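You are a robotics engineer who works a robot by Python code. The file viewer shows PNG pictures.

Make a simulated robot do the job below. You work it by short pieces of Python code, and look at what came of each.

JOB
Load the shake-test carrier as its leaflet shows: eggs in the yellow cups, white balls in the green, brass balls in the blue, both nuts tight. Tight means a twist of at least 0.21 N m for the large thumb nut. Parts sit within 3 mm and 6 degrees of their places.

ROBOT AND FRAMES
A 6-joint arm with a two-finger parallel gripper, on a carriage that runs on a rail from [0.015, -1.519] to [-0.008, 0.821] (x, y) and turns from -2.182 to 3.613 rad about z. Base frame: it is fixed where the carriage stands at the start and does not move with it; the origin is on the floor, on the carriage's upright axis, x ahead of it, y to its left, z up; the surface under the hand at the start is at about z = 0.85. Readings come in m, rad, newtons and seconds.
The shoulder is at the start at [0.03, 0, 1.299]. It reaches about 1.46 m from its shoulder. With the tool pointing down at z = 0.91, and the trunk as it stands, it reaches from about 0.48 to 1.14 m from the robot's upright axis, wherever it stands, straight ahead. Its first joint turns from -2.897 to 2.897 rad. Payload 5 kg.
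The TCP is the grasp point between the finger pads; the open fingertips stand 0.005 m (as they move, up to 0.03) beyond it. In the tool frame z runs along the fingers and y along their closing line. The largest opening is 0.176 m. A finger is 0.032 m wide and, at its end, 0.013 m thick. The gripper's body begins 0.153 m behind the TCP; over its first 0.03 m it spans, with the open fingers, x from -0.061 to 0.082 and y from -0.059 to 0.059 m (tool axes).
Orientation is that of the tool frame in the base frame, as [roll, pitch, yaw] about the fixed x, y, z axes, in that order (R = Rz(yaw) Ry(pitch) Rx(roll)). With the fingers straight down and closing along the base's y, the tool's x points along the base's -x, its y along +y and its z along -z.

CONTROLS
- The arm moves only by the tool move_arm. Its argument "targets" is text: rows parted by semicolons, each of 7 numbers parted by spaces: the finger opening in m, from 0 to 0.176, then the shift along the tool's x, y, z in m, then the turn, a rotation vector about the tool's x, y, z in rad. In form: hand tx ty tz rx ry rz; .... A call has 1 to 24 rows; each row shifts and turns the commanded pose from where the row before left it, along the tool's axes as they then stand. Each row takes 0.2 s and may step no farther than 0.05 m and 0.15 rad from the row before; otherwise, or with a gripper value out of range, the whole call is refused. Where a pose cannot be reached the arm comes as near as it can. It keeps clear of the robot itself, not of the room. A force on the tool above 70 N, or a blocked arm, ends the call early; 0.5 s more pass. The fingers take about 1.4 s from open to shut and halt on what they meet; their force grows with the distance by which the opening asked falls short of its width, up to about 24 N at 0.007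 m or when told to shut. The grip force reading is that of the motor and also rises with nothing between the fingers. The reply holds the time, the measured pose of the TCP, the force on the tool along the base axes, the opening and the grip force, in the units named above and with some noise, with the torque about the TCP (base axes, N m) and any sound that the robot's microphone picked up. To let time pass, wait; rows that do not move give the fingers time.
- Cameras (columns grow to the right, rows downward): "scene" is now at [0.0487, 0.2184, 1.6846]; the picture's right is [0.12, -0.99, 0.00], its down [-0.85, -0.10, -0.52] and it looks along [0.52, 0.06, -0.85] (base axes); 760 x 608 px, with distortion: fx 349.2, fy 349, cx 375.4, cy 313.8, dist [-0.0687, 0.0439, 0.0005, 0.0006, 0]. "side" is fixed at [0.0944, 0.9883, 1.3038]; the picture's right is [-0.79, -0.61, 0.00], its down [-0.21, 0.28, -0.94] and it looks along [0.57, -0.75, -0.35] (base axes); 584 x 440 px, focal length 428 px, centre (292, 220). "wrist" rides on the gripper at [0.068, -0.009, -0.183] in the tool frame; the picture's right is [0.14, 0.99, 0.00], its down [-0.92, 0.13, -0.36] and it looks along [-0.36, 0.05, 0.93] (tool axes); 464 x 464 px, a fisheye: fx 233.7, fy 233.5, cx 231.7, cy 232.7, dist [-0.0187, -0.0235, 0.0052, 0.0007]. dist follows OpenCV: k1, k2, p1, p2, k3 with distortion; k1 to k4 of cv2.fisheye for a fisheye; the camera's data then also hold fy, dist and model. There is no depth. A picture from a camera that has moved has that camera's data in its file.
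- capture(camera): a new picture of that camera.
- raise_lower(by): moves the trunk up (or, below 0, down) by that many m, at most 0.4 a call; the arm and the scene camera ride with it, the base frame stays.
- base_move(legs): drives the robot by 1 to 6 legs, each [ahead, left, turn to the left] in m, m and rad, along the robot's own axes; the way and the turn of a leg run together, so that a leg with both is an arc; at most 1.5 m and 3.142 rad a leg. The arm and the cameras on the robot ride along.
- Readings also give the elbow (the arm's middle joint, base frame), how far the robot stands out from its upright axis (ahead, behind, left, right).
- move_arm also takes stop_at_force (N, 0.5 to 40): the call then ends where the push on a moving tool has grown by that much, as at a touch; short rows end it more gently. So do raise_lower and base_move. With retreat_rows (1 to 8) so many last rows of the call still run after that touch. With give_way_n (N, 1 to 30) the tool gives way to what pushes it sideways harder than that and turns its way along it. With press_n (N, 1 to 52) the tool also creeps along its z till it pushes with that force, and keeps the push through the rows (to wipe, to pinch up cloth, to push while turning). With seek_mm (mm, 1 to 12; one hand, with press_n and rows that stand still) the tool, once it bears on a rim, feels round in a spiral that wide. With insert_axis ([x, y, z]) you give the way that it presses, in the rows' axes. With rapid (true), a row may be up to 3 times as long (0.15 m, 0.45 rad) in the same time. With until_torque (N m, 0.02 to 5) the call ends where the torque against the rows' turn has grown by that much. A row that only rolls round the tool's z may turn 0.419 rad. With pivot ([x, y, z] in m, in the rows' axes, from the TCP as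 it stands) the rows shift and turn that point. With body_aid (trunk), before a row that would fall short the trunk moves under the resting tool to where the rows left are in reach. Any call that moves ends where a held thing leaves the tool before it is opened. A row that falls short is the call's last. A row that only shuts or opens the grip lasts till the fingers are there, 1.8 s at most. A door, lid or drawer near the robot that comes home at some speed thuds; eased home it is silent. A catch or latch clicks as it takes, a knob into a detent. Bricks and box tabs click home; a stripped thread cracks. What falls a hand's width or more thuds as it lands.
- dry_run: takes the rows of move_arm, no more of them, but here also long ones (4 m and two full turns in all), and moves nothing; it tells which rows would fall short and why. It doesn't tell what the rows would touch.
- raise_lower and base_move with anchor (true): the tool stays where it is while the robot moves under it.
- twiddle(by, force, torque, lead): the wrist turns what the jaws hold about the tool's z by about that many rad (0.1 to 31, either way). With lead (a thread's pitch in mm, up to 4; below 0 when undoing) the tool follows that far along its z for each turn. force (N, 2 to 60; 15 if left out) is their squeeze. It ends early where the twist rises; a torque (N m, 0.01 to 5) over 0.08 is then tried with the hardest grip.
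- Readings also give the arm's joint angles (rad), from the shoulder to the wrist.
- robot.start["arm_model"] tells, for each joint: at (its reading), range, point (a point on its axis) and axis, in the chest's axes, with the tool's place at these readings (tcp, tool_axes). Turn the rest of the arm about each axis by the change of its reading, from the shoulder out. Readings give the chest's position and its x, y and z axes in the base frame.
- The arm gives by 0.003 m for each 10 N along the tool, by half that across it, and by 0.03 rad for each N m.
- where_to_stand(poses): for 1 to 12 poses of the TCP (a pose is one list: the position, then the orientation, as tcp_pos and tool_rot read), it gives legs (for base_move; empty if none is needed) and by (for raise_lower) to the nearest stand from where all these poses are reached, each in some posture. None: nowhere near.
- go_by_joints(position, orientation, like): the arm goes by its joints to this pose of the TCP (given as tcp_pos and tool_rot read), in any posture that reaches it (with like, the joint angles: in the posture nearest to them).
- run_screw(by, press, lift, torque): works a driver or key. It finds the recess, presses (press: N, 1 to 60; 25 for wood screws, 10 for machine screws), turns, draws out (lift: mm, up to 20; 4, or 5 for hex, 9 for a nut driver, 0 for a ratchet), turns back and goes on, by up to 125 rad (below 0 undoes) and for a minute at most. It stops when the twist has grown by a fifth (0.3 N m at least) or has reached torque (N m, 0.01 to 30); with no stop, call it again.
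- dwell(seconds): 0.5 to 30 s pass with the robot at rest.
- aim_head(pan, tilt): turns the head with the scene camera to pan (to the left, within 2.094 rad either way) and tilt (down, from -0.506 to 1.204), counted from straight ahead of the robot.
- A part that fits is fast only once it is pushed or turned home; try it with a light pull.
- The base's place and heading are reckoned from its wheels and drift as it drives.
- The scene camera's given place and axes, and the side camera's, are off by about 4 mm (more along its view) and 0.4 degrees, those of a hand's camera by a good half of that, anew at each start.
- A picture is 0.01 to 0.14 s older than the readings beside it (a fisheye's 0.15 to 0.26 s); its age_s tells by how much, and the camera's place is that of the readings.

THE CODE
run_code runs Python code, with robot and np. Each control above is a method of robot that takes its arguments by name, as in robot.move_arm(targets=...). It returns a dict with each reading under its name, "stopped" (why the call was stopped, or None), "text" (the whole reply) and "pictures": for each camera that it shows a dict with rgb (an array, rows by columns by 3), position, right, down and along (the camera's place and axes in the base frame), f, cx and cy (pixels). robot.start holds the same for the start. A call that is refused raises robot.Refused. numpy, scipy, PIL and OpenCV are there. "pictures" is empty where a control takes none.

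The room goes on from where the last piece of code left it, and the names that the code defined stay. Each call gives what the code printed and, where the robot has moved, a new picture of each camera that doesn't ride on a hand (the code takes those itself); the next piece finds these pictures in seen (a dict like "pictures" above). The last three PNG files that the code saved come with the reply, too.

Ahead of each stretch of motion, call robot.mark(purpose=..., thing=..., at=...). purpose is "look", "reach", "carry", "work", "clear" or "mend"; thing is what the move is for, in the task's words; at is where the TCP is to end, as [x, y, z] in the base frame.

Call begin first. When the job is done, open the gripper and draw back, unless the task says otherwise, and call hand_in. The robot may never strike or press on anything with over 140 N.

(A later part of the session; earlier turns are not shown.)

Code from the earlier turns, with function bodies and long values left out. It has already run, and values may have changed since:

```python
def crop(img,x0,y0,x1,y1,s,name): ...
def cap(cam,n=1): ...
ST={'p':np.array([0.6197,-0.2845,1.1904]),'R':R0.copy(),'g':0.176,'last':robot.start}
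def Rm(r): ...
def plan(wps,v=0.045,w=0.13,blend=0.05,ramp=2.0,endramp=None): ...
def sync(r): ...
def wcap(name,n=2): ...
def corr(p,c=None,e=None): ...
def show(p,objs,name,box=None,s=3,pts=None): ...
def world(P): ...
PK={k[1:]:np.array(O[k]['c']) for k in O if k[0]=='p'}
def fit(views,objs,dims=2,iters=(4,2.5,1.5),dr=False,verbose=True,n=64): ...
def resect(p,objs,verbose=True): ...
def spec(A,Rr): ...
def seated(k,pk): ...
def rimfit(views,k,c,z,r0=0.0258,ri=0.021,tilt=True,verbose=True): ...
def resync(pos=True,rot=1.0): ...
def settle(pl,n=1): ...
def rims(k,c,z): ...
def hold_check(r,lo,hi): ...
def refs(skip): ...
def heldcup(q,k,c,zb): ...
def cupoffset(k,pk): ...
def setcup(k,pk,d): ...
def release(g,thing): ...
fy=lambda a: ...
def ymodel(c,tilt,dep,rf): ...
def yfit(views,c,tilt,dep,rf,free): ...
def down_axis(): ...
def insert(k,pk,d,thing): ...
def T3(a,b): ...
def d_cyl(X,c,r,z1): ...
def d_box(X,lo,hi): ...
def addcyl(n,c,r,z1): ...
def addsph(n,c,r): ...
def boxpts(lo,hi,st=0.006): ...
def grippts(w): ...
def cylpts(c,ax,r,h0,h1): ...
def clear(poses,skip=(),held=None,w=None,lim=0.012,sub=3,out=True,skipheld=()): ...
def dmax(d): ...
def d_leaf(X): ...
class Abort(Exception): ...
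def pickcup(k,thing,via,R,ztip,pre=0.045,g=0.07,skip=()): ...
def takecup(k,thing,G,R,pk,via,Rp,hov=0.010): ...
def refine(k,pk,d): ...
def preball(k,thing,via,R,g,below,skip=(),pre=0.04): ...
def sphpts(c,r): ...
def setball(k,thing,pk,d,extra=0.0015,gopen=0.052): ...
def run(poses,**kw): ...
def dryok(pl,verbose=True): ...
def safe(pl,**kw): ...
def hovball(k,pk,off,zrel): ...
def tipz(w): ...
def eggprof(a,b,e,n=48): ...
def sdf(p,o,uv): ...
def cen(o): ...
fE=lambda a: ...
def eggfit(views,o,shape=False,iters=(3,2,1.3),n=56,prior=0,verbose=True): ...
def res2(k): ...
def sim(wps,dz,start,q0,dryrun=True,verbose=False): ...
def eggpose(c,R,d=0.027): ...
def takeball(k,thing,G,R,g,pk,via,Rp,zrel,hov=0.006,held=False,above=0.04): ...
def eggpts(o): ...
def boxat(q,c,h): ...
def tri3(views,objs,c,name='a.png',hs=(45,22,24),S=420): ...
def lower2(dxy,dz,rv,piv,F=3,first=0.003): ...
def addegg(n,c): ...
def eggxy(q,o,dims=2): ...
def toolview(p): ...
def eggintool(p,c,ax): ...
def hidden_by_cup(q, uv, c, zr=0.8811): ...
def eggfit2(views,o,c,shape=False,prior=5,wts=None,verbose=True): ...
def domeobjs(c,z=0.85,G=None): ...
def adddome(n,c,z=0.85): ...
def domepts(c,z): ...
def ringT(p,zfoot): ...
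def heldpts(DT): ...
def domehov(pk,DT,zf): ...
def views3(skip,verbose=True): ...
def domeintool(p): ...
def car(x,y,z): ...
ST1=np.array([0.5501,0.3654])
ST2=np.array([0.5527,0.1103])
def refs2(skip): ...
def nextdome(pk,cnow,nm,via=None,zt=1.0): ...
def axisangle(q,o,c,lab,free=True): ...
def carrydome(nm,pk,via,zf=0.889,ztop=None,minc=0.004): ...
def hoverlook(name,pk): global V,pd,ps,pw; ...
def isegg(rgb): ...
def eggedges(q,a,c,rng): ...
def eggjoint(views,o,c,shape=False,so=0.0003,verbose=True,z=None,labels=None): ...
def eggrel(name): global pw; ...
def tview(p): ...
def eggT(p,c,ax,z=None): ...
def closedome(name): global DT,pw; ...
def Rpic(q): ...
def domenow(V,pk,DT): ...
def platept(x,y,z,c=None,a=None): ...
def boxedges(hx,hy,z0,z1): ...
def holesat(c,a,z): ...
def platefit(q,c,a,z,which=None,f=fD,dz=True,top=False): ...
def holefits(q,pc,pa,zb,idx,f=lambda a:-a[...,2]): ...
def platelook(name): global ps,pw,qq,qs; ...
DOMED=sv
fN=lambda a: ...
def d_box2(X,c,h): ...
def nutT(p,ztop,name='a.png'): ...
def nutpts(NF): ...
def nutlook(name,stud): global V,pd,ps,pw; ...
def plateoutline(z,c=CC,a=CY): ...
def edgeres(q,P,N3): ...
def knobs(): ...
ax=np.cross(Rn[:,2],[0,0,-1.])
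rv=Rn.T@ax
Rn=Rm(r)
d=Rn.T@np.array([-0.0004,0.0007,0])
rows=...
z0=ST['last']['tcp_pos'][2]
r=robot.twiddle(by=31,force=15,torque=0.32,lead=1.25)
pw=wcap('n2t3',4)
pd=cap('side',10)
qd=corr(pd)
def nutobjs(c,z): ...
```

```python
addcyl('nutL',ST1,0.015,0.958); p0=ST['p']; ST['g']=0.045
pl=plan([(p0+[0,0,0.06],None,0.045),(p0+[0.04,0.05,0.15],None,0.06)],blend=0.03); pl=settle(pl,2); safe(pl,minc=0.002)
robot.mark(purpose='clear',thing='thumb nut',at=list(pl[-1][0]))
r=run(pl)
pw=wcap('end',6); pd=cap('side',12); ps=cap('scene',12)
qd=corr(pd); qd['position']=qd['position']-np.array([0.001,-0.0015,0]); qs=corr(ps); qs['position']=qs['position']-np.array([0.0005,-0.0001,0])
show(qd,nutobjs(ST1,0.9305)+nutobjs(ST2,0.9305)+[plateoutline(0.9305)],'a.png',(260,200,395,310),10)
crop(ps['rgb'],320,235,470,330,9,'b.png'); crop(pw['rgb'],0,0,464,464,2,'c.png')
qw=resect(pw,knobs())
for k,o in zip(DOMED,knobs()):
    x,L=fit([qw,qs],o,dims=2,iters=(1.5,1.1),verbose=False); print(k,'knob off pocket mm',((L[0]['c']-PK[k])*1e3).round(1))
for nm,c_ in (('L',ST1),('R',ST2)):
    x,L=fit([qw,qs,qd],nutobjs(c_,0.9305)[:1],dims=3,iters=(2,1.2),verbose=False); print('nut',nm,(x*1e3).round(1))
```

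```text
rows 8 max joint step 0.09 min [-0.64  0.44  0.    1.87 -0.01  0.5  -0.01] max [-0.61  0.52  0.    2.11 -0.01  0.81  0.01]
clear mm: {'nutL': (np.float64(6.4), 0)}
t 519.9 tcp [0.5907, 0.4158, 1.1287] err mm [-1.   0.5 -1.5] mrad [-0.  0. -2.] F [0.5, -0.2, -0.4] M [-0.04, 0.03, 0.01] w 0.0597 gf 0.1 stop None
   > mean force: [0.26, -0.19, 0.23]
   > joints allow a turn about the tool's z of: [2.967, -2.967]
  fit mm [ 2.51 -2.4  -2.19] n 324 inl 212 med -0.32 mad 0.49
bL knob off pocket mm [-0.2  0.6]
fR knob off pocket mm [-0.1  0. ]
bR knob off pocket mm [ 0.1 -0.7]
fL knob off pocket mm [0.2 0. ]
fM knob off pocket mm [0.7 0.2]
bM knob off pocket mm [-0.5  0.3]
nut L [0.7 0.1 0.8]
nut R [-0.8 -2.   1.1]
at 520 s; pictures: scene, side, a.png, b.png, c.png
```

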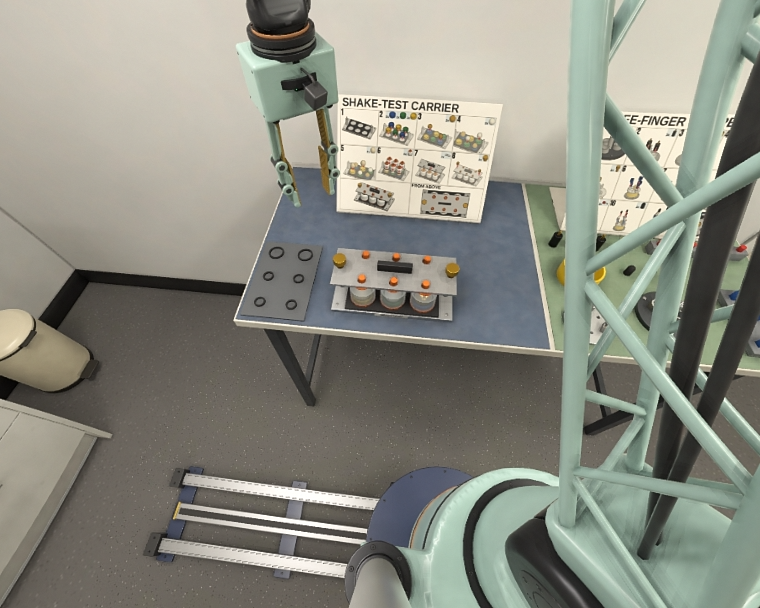

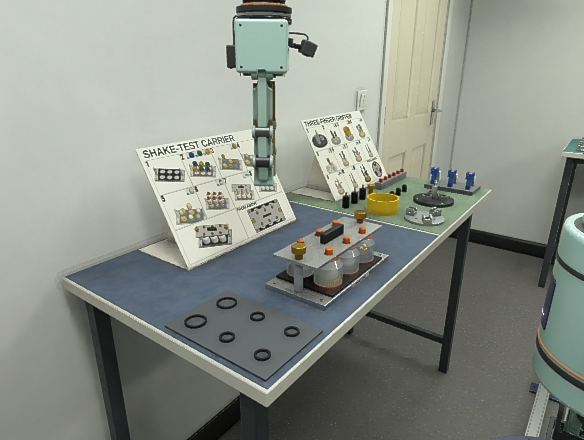

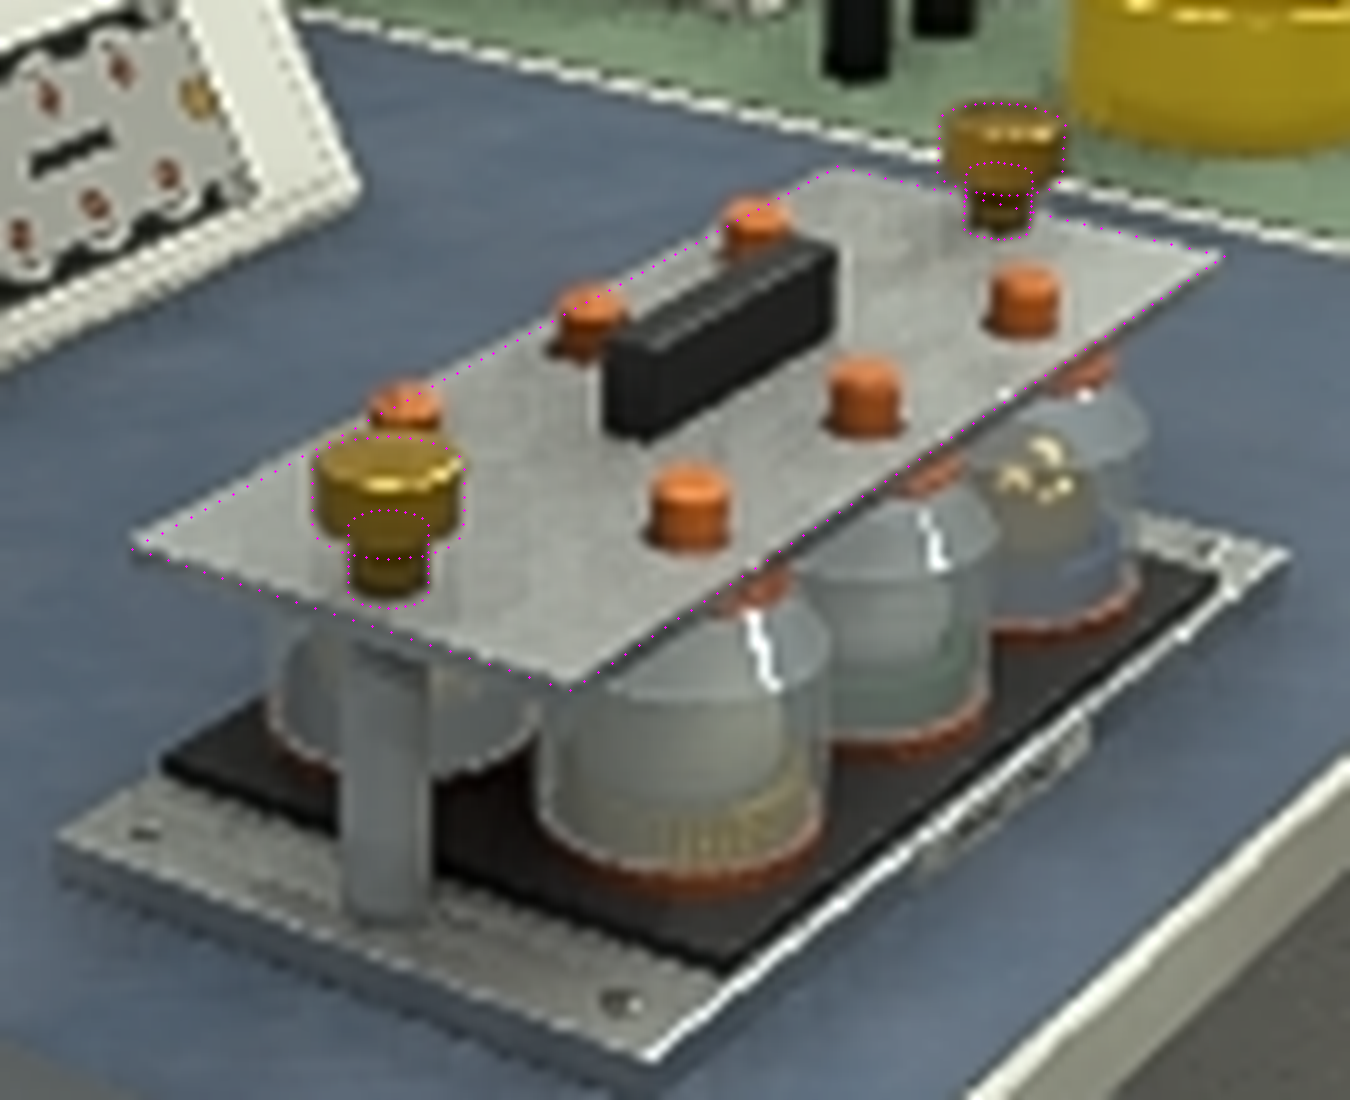

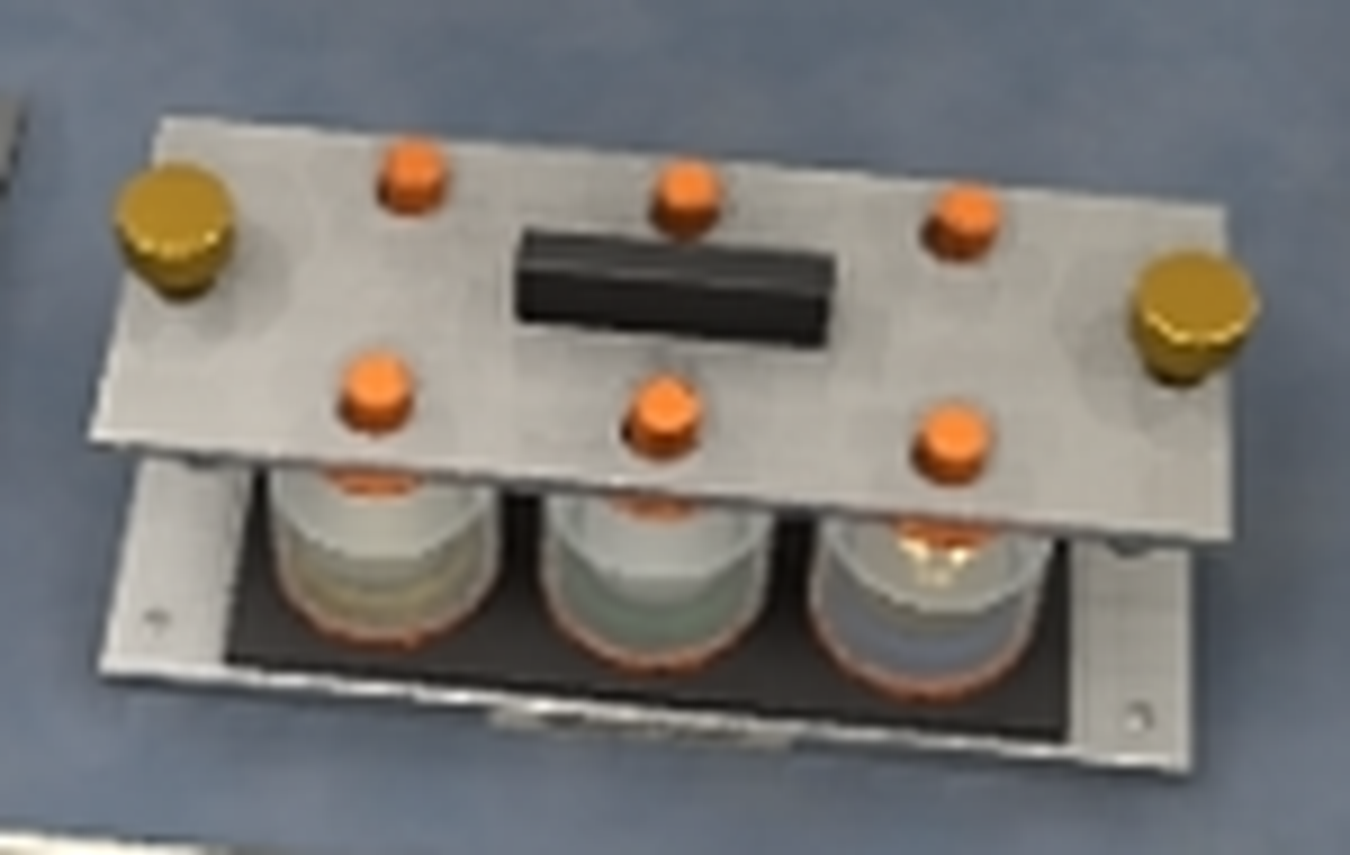

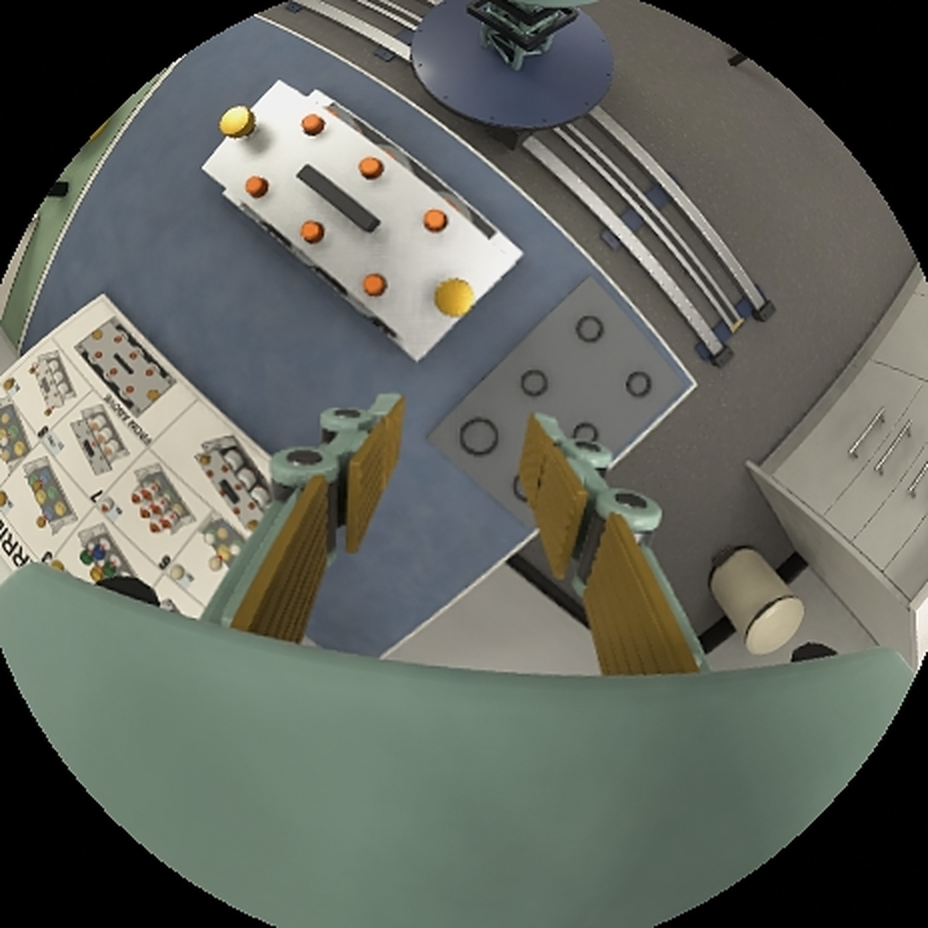

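```python
from PIL import Image
for cam in ["scene","side","wrist"]:
    r = robot.capture(camera=cam)
    p = r["pictures"][cam]
    im = Image.fromarray(np.asarray(p["rgb"]).astype(np.uint8))
    im = im.resize((im.width*2, im.height*2), Image.LANCZOS)
    im.save(f"final_{cam}.png")
print(r["text"])
```

```text
taken
at 520 s; pictures: final_scene.png, final_side.png, final_wrist.png
```

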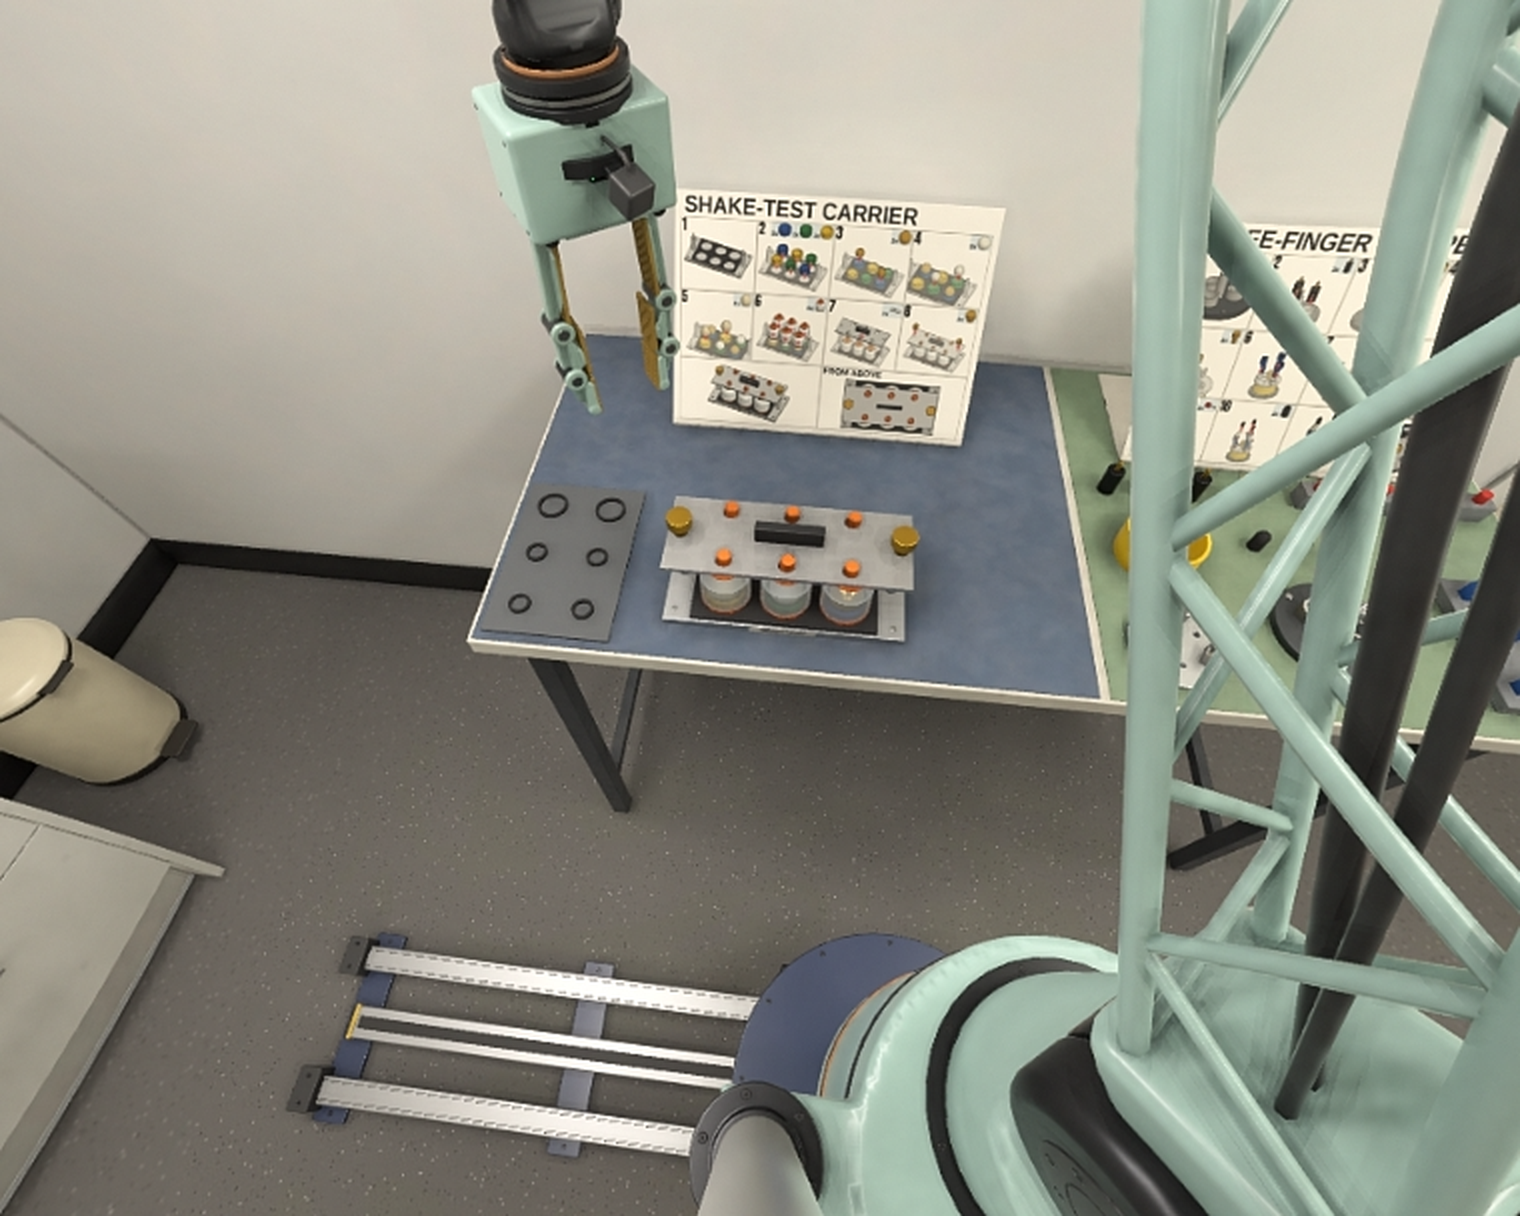

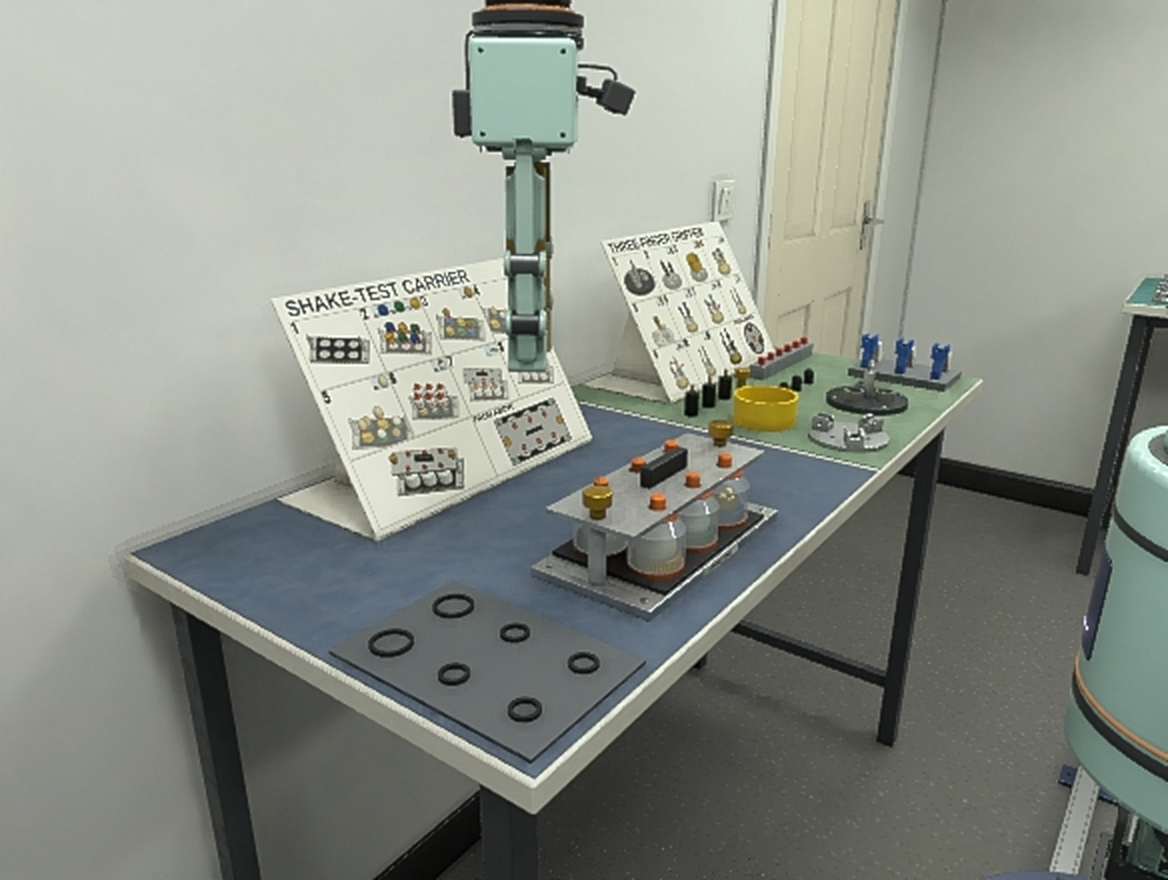

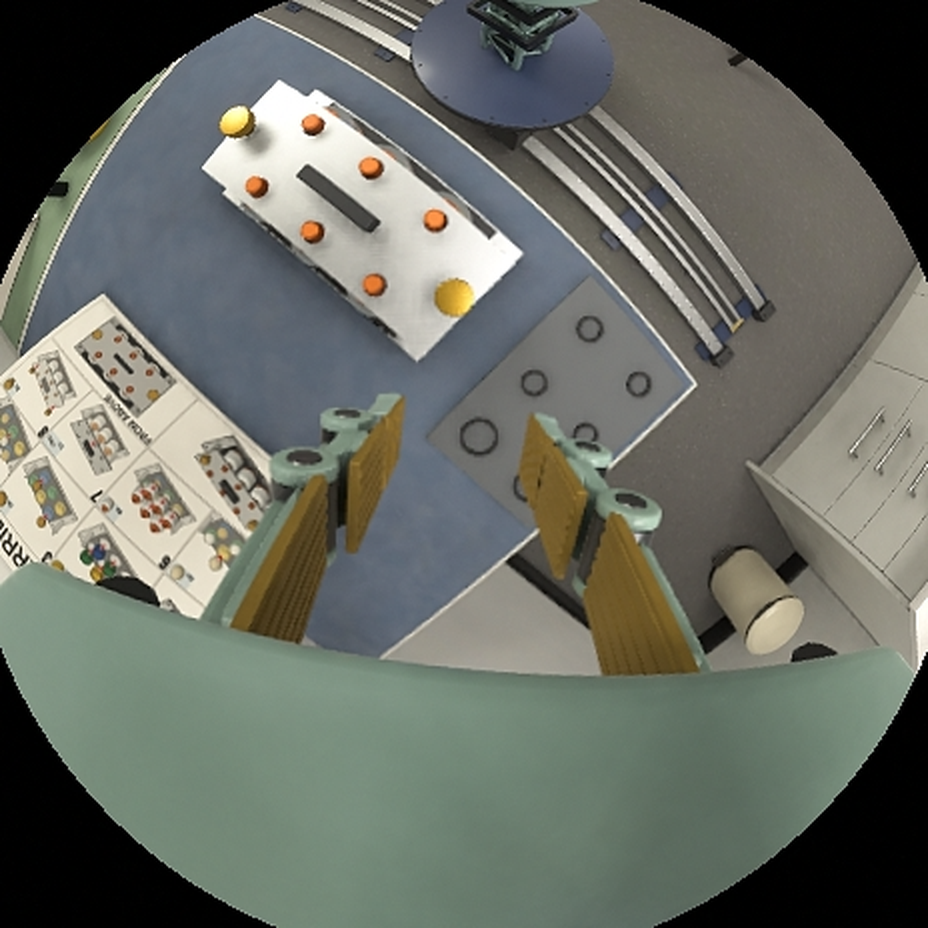

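Request:
hand_in()

```text
Handed in.
```

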